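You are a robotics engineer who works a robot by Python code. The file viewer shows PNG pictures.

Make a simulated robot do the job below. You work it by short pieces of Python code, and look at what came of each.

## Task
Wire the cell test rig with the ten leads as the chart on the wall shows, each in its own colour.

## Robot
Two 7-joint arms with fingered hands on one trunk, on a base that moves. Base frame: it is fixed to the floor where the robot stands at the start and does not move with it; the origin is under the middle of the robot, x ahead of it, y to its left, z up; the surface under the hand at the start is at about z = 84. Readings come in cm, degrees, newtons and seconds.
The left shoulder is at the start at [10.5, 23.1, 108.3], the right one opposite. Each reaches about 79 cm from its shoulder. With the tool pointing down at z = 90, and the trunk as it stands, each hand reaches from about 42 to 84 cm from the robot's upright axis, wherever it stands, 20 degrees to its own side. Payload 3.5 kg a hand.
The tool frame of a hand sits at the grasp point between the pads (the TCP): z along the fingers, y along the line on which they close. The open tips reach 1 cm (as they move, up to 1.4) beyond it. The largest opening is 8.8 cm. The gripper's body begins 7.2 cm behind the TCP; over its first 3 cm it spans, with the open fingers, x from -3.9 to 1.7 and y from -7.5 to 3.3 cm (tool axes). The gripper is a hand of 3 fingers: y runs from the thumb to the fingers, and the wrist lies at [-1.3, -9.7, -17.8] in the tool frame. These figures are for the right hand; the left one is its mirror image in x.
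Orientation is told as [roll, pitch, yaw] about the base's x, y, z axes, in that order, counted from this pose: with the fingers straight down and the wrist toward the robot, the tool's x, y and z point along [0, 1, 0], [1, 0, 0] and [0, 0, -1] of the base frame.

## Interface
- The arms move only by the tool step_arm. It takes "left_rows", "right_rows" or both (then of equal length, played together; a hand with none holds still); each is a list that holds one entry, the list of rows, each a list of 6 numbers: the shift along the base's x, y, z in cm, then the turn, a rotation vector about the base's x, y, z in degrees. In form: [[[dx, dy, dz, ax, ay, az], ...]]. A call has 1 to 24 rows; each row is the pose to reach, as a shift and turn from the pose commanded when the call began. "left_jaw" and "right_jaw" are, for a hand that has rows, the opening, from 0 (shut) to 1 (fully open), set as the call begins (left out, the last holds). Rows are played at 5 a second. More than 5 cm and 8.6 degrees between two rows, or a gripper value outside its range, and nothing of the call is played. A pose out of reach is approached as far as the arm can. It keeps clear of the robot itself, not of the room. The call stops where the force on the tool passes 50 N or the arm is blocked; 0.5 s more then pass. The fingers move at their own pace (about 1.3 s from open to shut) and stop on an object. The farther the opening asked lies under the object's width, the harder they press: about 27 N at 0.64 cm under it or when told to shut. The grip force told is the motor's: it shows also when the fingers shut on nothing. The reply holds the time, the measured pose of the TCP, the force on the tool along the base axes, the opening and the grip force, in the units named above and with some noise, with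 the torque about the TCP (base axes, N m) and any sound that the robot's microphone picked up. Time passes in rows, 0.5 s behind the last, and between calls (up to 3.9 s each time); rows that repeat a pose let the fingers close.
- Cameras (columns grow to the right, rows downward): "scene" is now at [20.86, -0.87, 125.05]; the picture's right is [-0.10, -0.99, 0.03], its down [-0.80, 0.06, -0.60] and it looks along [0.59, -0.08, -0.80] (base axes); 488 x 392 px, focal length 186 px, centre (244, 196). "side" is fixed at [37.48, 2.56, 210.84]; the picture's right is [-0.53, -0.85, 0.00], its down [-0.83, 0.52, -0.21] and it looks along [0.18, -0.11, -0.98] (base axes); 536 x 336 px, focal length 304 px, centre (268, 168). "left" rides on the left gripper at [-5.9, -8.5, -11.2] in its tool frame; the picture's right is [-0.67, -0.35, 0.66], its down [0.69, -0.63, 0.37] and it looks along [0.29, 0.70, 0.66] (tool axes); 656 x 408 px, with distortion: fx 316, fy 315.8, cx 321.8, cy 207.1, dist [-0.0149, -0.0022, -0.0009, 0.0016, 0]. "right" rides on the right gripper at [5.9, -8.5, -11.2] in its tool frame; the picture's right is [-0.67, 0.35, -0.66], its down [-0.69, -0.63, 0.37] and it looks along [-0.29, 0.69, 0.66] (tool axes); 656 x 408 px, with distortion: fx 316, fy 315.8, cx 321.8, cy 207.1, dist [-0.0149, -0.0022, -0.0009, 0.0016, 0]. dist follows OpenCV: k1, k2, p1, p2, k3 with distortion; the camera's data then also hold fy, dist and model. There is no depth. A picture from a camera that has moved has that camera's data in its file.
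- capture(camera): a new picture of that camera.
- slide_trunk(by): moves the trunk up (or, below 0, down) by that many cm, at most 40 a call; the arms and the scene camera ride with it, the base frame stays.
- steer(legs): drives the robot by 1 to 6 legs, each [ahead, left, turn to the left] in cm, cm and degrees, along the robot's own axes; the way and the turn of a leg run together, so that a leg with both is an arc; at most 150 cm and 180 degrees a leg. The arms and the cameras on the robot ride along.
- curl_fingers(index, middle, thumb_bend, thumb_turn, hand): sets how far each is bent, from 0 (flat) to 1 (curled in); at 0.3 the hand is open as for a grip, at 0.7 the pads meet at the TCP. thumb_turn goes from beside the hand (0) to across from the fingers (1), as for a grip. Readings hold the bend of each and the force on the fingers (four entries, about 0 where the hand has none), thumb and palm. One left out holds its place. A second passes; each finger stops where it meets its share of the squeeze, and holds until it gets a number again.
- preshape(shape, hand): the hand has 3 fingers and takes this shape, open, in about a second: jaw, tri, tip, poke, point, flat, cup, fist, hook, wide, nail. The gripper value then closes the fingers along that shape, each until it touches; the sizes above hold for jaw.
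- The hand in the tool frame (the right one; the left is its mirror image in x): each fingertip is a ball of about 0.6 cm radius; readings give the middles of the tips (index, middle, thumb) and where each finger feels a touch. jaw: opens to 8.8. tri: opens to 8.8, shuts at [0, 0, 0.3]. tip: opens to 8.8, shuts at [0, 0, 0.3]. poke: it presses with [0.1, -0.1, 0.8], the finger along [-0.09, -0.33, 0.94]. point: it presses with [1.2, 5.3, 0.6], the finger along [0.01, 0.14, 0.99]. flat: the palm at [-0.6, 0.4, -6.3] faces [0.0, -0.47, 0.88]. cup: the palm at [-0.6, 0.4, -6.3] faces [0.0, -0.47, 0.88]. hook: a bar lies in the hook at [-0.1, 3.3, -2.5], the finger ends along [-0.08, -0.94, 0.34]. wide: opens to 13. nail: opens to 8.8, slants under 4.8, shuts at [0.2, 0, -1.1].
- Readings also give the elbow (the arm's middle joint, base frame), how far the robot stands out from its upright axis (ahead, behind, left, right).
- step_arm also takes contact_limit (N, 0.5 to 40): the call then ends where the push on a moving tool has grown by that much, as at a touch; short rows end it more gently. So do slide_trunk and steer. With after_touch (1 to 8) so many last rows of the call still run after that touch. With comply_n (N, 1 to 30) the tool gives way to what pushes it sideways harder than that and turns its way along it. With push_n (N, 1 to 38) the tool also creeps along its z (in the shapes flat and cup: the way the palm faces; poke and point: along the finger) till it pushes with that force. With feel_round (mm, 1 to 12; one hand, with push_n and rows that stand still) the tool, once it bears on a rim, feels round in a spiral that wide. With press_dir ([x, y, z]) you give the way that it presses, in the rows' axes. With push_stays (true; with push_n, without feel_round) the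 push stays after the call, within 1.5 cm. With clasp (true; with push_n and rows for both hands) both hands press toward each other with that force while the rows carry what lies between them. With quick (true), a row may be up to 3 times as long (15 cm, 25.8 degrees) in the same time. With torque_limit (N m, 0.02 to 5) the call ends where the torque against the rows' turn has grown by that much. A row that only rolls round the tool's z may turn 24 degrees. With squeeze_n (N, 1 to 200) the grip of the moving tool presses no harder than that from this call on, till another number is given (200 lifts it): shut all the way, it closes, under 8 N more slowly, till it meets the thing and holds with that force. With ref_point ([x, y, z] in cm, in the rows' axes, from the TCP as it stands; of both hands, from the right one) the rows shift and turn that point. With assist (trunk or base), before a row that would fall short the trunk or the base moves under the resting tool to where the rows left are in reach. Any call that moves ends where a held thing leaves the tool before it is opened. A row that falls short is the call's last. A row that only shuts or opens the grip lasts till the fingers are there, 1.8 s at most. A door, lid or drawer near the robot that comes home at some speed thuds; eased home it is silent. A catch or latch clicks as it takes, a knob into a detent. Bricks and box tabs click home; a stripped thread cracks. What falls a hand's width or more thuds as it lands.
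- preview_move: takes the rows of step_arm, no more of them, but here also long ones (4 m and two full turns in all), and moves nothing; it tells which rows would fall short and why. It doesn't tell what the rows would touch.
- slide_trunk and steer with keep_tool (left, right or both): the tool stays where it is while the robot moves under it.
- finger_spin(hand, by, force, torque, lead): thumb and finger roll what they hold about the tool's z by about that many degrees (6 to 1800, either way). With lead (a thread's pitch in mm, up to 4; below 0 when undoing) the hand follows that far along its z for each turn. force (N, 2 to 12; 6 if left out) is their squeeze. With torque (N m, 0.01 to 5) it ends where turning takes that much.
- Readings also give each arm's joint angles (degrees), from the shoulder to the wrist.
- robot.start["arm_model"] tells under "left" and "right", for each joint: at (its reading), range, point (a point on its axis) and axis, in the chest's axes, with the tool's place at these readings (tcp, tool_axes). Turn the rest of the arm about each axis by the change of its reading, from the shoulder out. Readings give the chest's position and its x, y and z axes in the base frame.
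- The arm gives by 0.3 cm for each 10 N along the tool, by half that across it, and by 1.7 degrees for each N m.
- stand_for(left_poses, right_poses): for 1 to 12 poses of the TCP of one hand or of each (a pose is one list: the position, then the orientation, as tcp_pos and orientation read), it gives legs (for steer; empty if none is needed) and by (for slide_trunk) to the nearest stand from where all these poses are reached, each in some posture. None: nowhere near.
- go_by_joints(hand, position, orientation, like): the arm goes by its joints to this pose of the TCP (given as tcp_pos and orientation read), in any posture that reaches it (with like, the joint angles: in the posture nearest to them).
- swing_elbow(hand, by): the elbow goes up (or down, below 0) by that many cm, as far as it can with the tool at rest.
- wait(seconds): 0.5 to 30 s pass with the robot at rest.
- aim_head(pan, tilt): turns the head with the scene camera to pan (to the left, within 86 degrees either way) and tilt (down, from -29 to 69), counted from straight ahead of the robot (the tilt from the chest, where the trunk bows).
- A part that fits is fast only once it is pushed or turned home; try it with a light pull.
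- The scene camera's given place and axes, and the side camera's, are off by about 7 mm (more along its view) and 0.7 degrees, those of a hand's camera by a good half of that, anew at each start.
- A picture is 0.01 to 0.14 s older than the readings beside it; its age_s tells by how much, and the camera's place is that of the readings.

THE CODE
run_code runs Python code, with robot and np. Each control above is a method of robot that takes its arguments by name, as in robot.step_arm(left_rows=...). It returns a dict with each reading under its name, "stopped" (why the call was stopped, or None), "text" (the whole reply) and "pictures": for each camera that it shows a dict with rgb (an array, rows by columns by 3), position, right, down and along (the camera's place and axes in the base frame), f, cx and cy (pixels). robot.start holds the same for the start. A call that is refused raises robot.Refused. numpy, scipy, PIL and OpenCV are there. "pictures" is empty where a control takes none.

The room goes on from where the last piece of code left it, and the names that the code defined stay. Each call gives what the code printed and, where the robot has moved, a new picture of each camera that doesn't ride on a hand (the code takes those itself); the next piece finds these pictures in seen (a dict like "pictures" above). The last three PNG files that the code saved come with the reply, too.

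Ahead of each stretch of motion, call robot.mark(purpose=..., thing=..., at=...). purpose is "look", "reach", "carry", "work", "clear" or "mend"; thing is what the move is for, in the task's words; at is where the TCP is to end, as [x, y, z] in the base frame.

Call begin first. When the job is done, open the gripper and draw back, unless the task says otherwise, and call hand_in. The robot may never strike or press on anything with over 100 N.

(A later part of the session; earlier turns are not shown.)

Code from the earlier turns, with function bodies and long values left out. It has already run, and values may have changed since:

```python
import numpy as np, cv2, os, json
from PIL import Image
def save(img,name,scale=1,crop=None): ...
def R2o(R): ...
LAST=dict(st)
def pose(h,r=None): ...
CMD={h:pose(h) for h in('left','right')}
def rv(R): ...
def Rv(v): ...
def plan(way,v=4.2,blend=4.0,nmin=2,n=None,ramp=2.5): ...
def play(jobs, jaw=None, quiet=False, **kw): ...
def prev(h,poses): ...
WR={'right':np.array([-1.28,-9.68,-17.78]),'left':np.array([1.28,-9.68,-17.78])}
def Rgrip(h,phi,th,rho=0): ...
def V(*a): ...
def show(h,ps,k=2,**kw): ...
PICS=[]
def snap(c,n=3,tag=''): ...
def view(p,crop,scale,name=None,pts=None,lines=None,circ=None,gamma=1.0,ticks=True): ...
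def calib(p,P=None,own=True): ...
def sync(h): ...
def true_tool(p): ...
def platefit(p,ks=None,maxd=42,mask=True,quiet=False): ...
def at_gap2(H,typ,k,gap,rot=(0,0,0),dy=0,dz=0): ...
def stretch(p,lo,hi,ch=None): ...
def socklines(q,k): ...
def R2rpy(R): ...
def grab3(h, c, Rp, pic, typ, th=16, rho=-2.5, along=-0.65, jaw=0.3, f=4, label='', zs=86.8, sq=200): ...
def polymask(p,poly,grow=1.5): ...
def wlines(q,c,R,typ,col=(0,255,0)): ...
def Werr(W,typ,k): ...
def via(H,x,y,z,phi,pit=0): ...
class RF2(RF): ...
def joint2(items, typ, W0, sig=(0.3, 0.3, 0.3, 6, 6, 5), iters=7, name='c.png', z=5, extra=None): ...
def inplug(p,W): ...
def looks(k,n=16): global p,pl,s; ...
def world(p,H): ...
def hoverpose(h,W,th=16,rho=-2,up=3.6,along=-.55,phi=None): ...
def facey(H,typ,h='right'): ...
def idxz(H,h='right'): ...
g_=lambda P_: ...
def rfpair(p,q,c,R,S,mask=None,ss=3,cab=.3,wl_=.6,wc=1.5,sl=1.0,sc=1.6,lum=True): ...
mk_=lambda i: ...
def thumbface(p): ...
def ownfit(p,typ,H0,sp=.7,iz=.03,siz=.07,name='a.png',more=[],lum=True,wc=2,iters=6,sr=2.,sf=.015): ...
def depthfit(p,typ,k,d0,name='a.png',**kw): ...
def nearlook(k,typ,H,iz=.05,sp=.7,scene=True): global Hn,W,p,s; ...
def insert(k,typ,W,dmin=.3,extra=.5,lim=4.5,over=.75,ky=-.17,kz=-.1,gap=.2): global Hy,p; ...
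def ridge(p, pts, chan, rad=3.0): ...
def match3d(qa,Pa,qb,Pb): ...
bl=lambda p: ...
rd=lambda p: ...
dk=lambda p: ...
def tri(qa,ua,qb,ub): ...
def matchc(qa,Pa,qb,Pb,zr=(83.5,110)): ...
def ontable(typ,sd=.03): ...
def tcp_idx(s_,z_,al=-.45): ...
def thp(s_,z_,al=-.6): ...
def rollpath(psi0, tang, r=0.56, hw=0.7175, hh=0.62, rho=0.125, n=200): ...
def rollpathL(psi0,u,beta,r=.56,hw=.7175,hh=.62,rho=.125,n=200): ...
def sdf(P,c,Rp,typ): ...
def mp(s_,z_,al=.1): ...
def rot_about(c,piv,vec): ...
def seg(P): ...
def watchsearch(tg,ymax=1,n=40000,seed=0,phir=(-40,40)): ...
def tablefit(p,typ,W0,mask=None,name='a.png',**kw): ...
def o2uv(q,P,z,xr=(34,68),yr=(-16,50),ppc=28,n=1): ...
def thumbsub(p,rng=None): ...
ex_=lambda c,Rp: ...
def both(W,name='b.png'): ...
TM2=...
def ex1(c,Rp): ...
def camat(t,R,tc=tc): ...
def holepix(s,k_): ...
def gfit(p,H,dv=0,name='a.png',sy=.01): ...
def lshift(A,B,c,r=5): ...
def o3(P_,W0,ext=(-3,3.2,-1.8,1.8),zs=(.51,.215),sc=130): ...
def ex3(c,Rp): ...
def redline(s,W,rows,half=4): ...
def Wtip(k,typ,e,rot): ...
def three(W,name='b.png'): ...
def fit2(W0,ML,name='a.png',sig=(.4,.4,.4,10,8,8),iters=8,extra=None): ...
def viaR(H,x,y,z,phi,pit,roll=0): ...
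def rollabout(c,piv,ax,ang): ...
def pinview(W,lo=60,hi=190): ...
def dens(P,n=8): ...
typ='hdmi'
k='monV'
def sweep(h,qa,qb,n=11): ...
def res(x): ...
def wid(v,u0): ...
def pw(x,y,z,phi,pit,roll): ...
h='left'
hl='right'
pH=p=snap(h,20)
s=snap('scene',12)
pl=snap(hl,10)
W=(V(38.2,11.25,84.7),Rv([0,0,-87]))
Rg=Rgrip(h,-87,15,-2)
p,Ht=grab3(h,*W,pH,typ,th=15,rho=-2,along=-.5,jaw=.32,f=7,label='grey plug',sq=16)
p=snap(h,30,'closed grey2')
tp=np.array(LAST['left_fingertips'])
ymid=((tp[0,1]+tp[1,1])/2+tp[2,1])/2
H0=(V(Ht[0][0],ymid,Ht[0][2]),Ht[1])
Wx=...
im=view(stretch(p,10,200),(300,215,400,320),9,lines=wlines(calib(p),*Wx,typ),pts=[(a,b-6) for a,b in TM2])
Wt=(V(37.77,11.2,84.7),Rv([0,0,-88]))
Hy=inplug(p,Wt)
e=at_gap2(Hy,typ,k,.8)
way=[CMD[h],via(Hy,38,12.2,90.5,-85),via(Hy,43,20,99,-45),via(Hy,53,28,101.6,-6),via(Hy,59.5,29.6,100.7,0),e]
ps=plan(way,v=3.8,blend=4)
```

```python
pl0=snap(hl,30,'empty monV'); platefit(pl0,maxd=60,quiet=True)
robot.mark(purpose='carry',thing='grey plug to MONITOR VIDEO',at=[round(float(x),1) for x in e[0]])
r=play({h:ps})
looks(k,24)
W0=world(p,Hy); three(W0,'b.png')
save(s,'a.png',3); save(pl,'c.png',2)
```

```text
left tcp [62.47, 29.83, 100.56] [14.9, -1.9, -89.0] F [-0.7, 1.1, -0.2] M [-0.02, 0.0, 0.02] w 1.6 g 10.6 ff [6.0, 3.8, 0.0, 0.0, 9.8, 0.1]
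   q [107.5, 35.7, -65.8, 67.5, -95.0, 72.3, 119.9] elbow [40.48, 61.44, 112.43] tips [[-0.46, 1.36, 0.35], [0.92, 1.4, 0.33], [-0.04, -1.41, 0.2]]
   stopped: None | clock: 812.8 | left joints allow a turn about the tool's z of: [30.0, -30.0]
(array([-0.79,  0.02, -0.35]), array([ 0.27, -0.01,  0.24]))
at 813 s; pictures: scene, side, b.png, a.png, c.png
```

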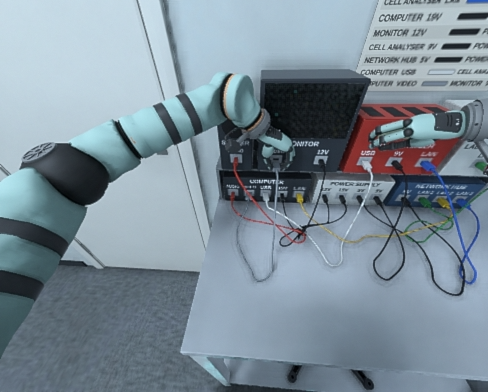

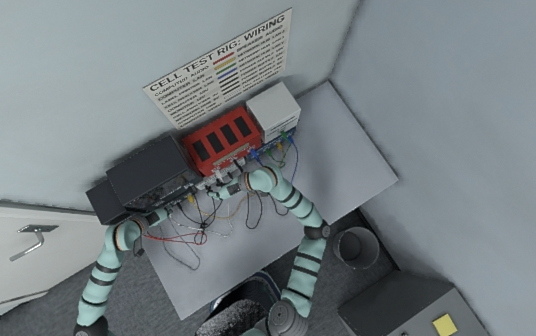

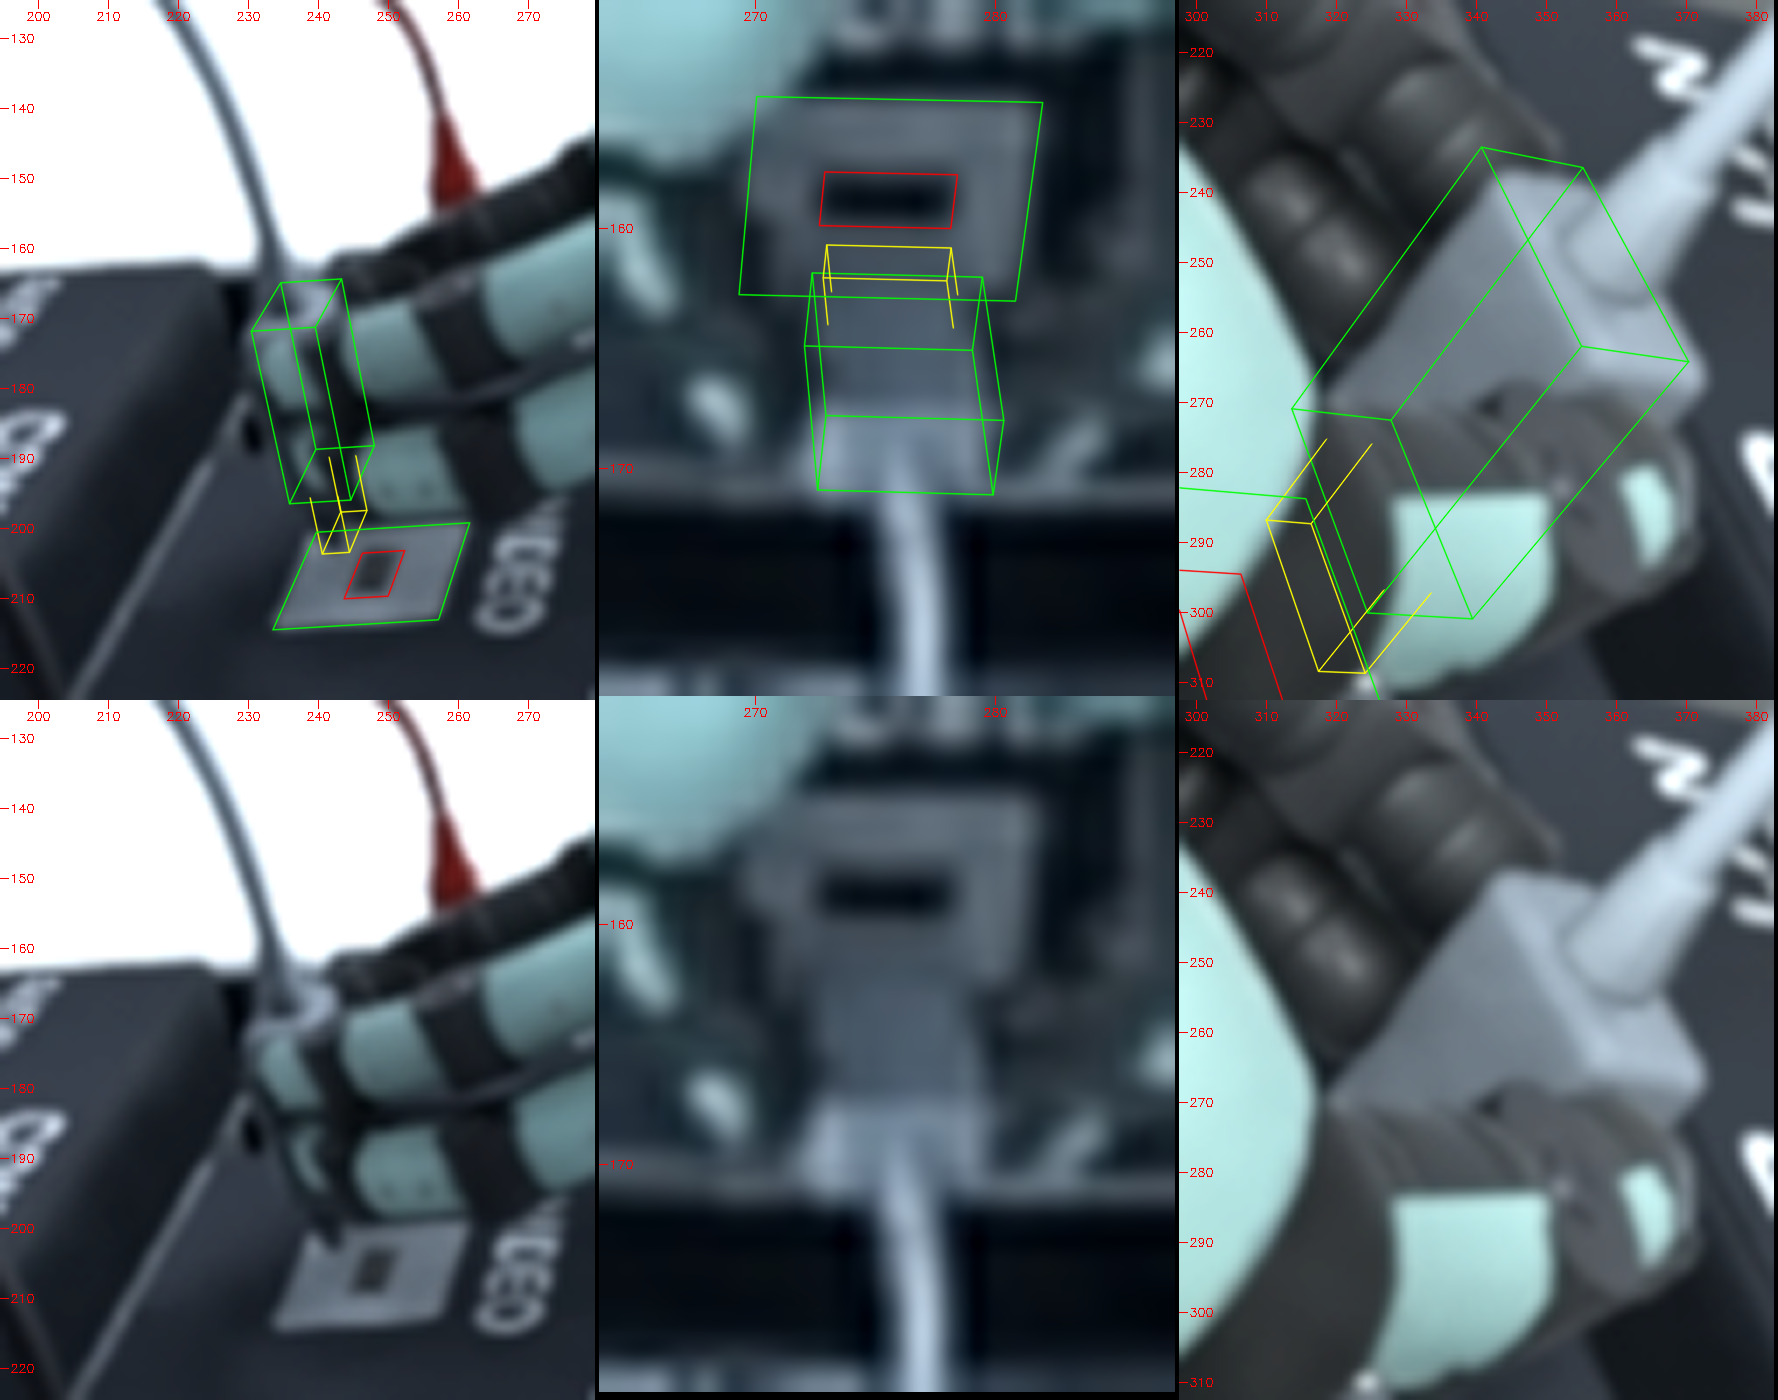

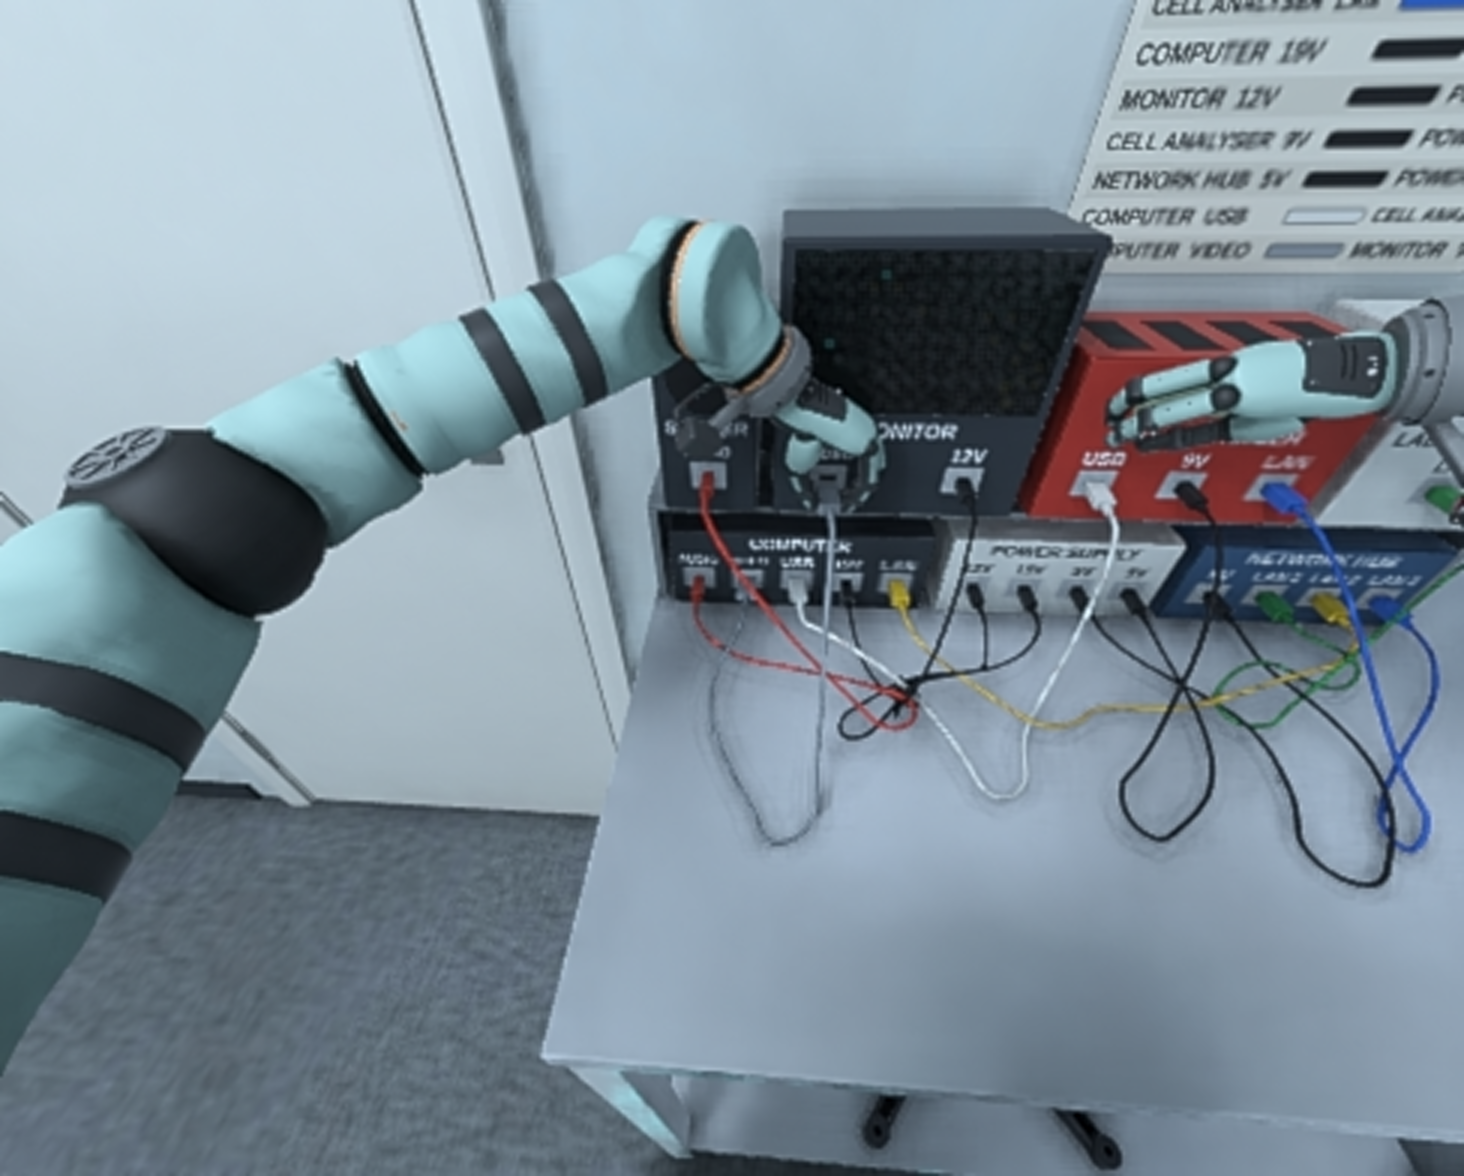

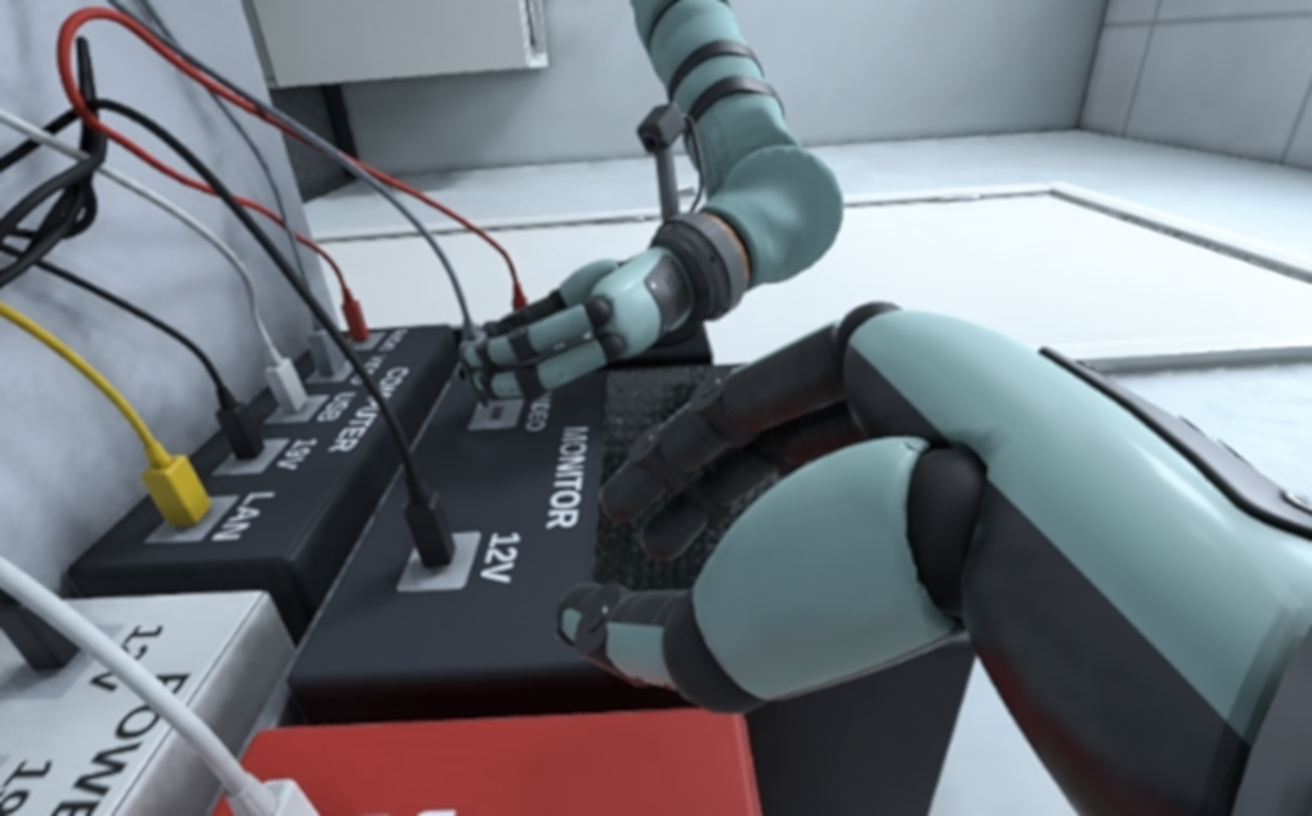

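```python
t_,R_=true_tool(p); tp=np.array(LAST['left_fingertips']); print(LAST['left_touch'])
ymid=((tp[0,1]+tp[1,1])/2+tp[2,1])/2; H0=(V(Hy[0][0],ymid,Hy[0][2]),Hy[1])
TM3=[(296,255),(314,255),(317.5,269),(322,271),(338,270.5),(342,268),(348,267),(353,268.5),(358,271),(364,272.5),(368,275),(372,285),(375,298),(360,307),(333,317),(296,330)]
def gfit3(p,H,sy=.03,name='a.png',sig=(.3,.3,.3,4,3,3),W0=None):
    t_,R_=true_tool(p); W0=W0 or world(p,H)
    def ex2(c,Rp): Hh=(R_.T@(c-t_),R_.T@Rp); return np.array([(Hh[0][1]-H[0][1])/sy])
    Wx=joint2([(p,polymask(p,TM3,1.5),dict(sl=1.0))],typ,W0,sig=sig,extra=ex2,name=name,iters=8,z=6); print(Werr(Wx,typ,k)); return Wx
W1=gfit3(p,H0,.02)
print('tips in plug',((t_+tp@R_.T-W1[0])@W1[1]).round(2).tolist())
three(W1,'b.png')
```

```text
[[-0.57, 0.99, 0.27], [0.93, 1.03, 0.3], [-0.07, -1.02, 0.12]]
change [ 0.06 -0.   -0.21 -4.88  2.01 -1.21] +- [0.01 0.01 0.01 0.33 0.31 0.22] tip sd [0.02 0.02] rms [3.0]
(array([-0.73,  0.05, -0.64]), array([-4.62,  2.  , -0.97]))
tips in plug [[-0.95, -1.42, -0.02], [0.36, -1.43, 0.41], [-0.69, 1.35, 0.37]]
(array([-0.73,  0.05, -0.64]), array([-4.62,  2.  , -0.97]))
at 813 s; pictures: a.png, b.png
```

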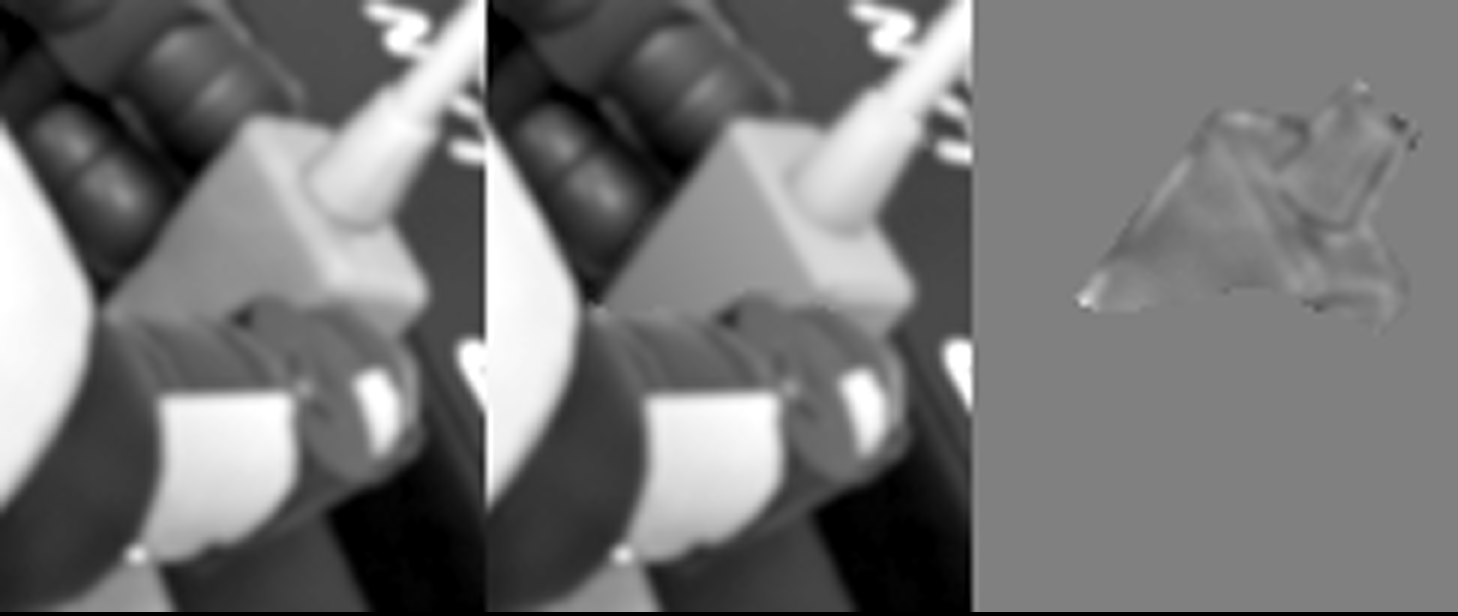

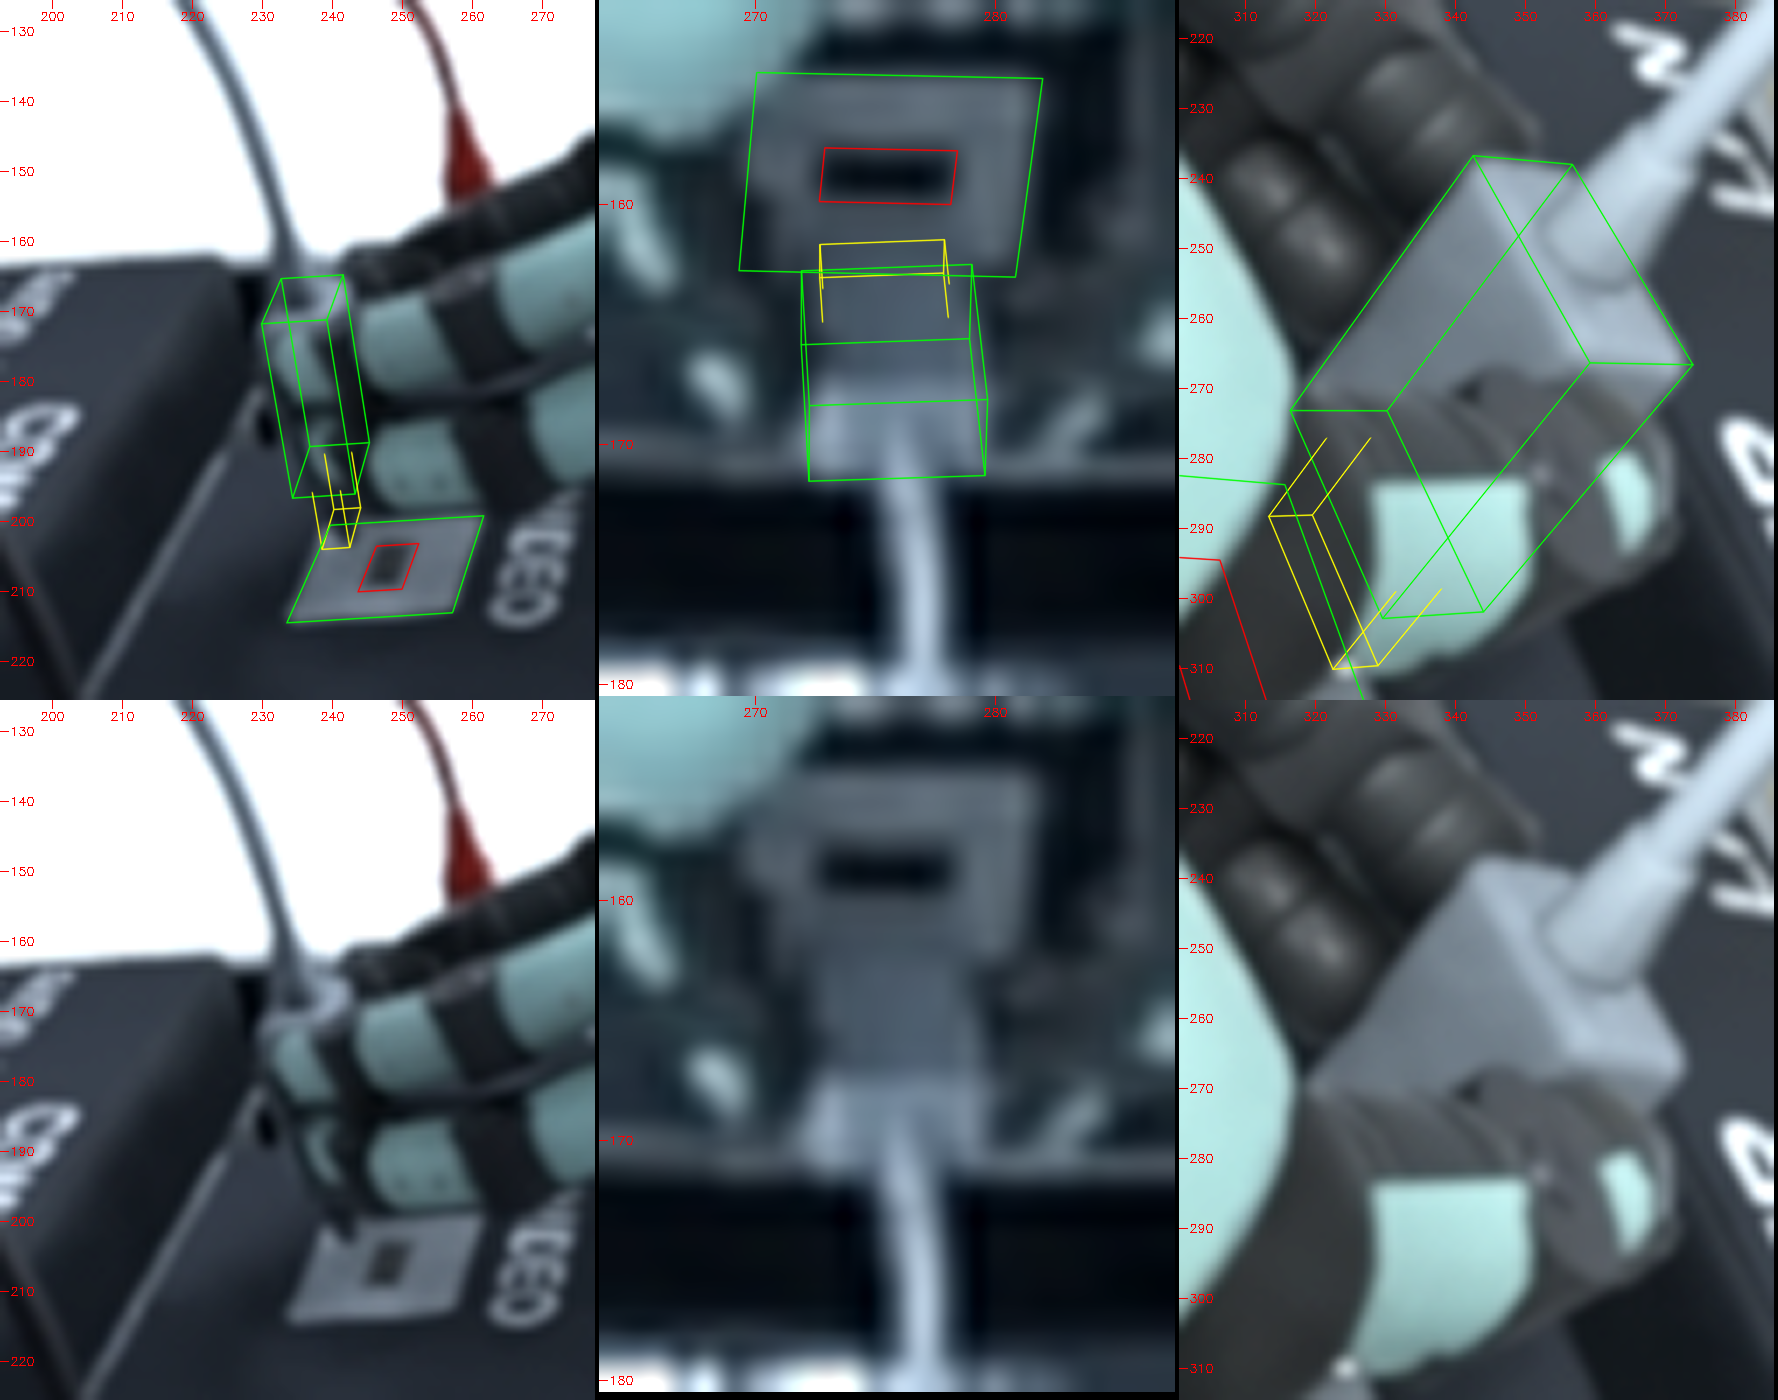

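```python
q=calib(p); ql=calib(pl); qs=calib(s)
allk=[x for x in ['cA','cV','cU','c19','cL','p12','p19','p9','p5','spk','monV','mon12','anU','an9']]
ln=lambda q_:sum([socklines(q_,x) for x in allk],[])
view(stretch(p,10,200),(150,0,656,408),3.4,'a.png',lines=ln(q))
print('tool err',true_tool(p)[0]-pose(h)[0],rv(true_tool(p)[1]@pose(h)[1].T))
a=view(stretch(pl0,10,200),(228,188,268,220),20,lines=socklines(calib(pl0),k)); b=view(stretch(pl,20,130),(228,188,268,220),20); c_=view(stretch(pl,20,130),(228,188,268,220),20,lines=socklines(ql,k)+wlines(ql,*W0,typ)); d_=view(stretch(pl,20,130),(228,188,268,220),20,lines=socklines(ql,k)+wlines(ql,*W1,typ))
save(np.vstack([np.hstack([a,b]),np.hstack([c_,d_])]),'b.png')
```

```text
tool err [-0.05 -0.11 -0.05] [-0.13 -0.11  0.04]
at 813 s; pictures: a.png, b.png
```

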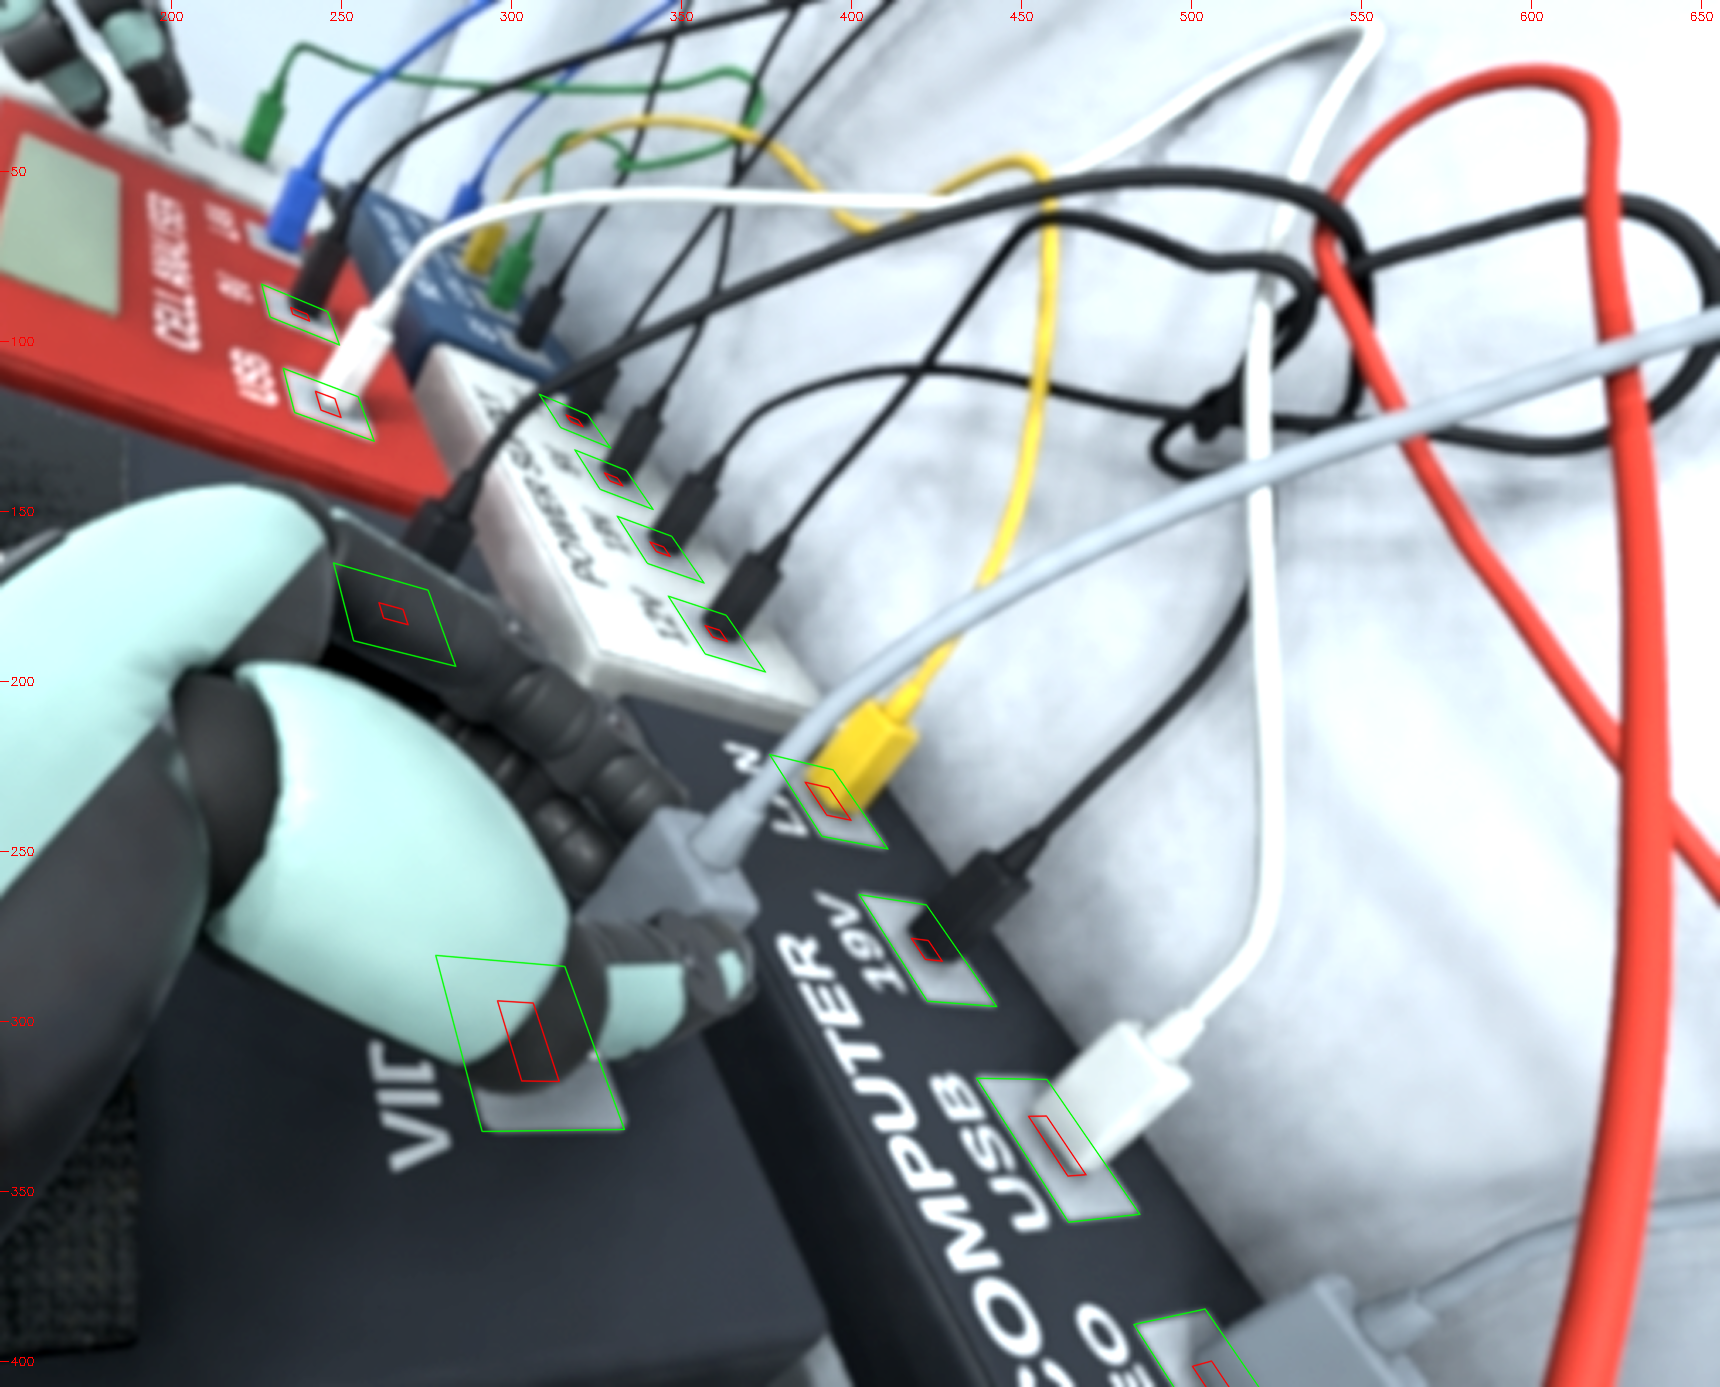

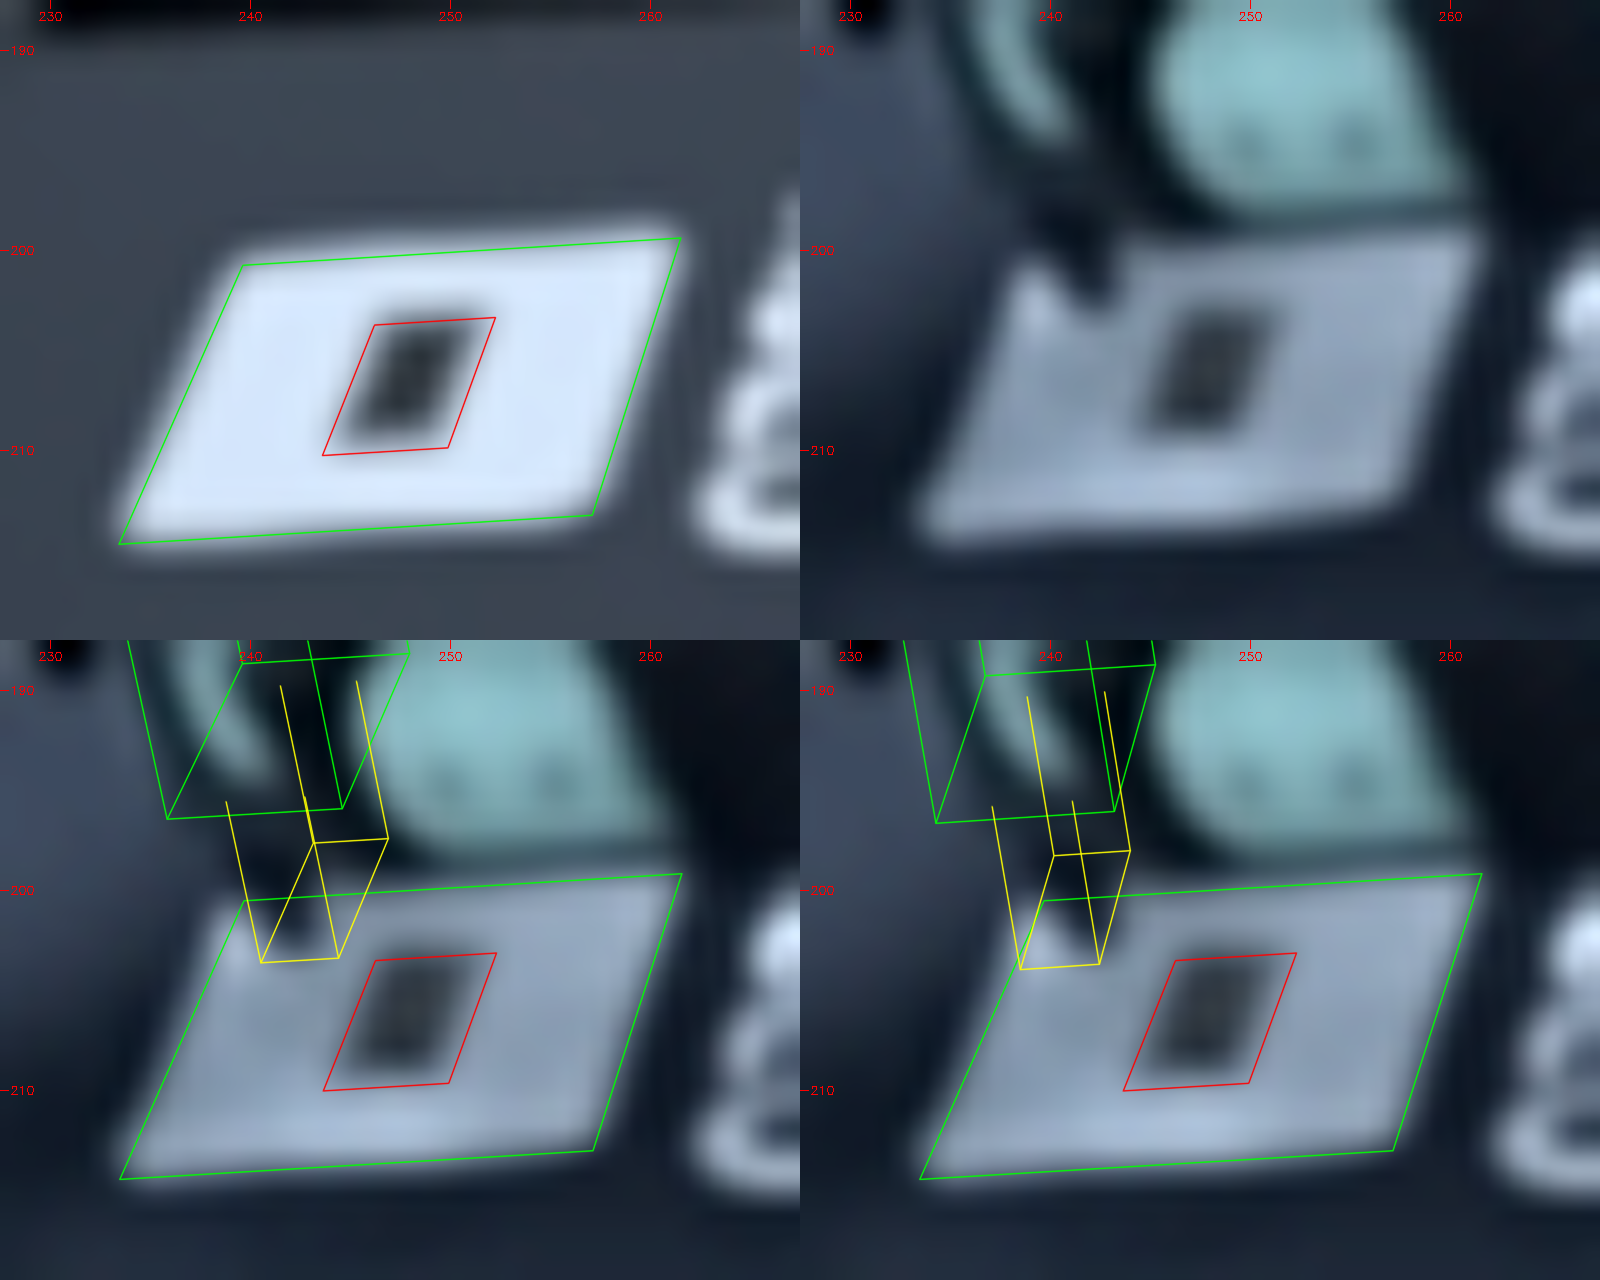

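```python
p=snap(h,60,'near monV'); platefit(p,quiet=True); t_,R_=true_tool(p); q=calib(p)
outs=[]
for roll in (-6,-3,0,3):
    def ex3(c,Rp): Hh=(R_.T@(c-t_),R_.T@Rp); return np.array([(Hh[0][1]-ymid)/.02,(R2rpy(Rp)[0]-roll)/.03])
    e_=R2rpy(W1[1]); Ws=(W1[0],Rv([0,0,e_[2]])@Rv([0,e_[1],0])@Rv([roll,0,0]))
    Wx=joint2([(p,polymask(p,TM3,1.5),dict(sl=1.0))],typ,Ws,sig=(.3,.3,.3,4,5,5),extra=ex3,name='t%d.png'%roll,iters=8,z=6); print(roll,Werr(Wx,typ,k)); outs.append(Wx)
ims=[np.array(Image.open('t%d.png'%r_)) for r_ in (-6,-3,0,3)]; w_=min(i.shape[1] for i in ims)
save(np.vstack([i[60:380,:w_] for i in ims]),'a.png')
save(view(stretch(p,40,190),(312,222,382,282),22),'b.png')
save(np.vstack([np.hstack([view(stretch(p,40,190),(312,222,382,282),11,lines=wlines(q,*outs[i],typ)) for i in r_]) for r_ in ((0,1),(2,3))]),'c.png')
```

```text
change [ 0.01 -0.02 -0.03  0.05  1.28 -0.9 ] +- [0.01 0.01 0.01 0.03 0.29 0.21] tip sd [0.02 0.02] rms [3.1]
-6 (array([-0.73, -0.02, -0.72]), array([-5.94,  3.25, -1.91]))
change [-0.01  0.01  0.02 -0.02 -0.64  0.4 ] +- [0.01 0.01 0.01 0.03 0.29 0.21] tip sd [0.02 0.02] rms [3.2]
-3 (array([-0.74,  0.08, -0.6 ]), array([-3.  ,  1.36, -0.58]))
change [-0.04  0.06  0.08 -0.03 -1.5   0.88] +- [0.01 0.01 0.01 0.03 0.28 0.22] tip sd [0.02 0.02] rms [4.0]
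0 (array([-0.77,  0.15, -0.49]), array([-0.01,  0.46, -0.17]))
change [-0.02  0.04  0.07 -0.02 -1.95  1.08] +- [0.01 0.01 0.01 0.03 0.28 0.24] tip sd [0.02 0.02] rms [5.1]
3 (array([-0.75,  0.13, -0.48]), array([ 2.99, -0.04, -0.07]))
at 813 s; pictures: a.png, b.png, c.png
```

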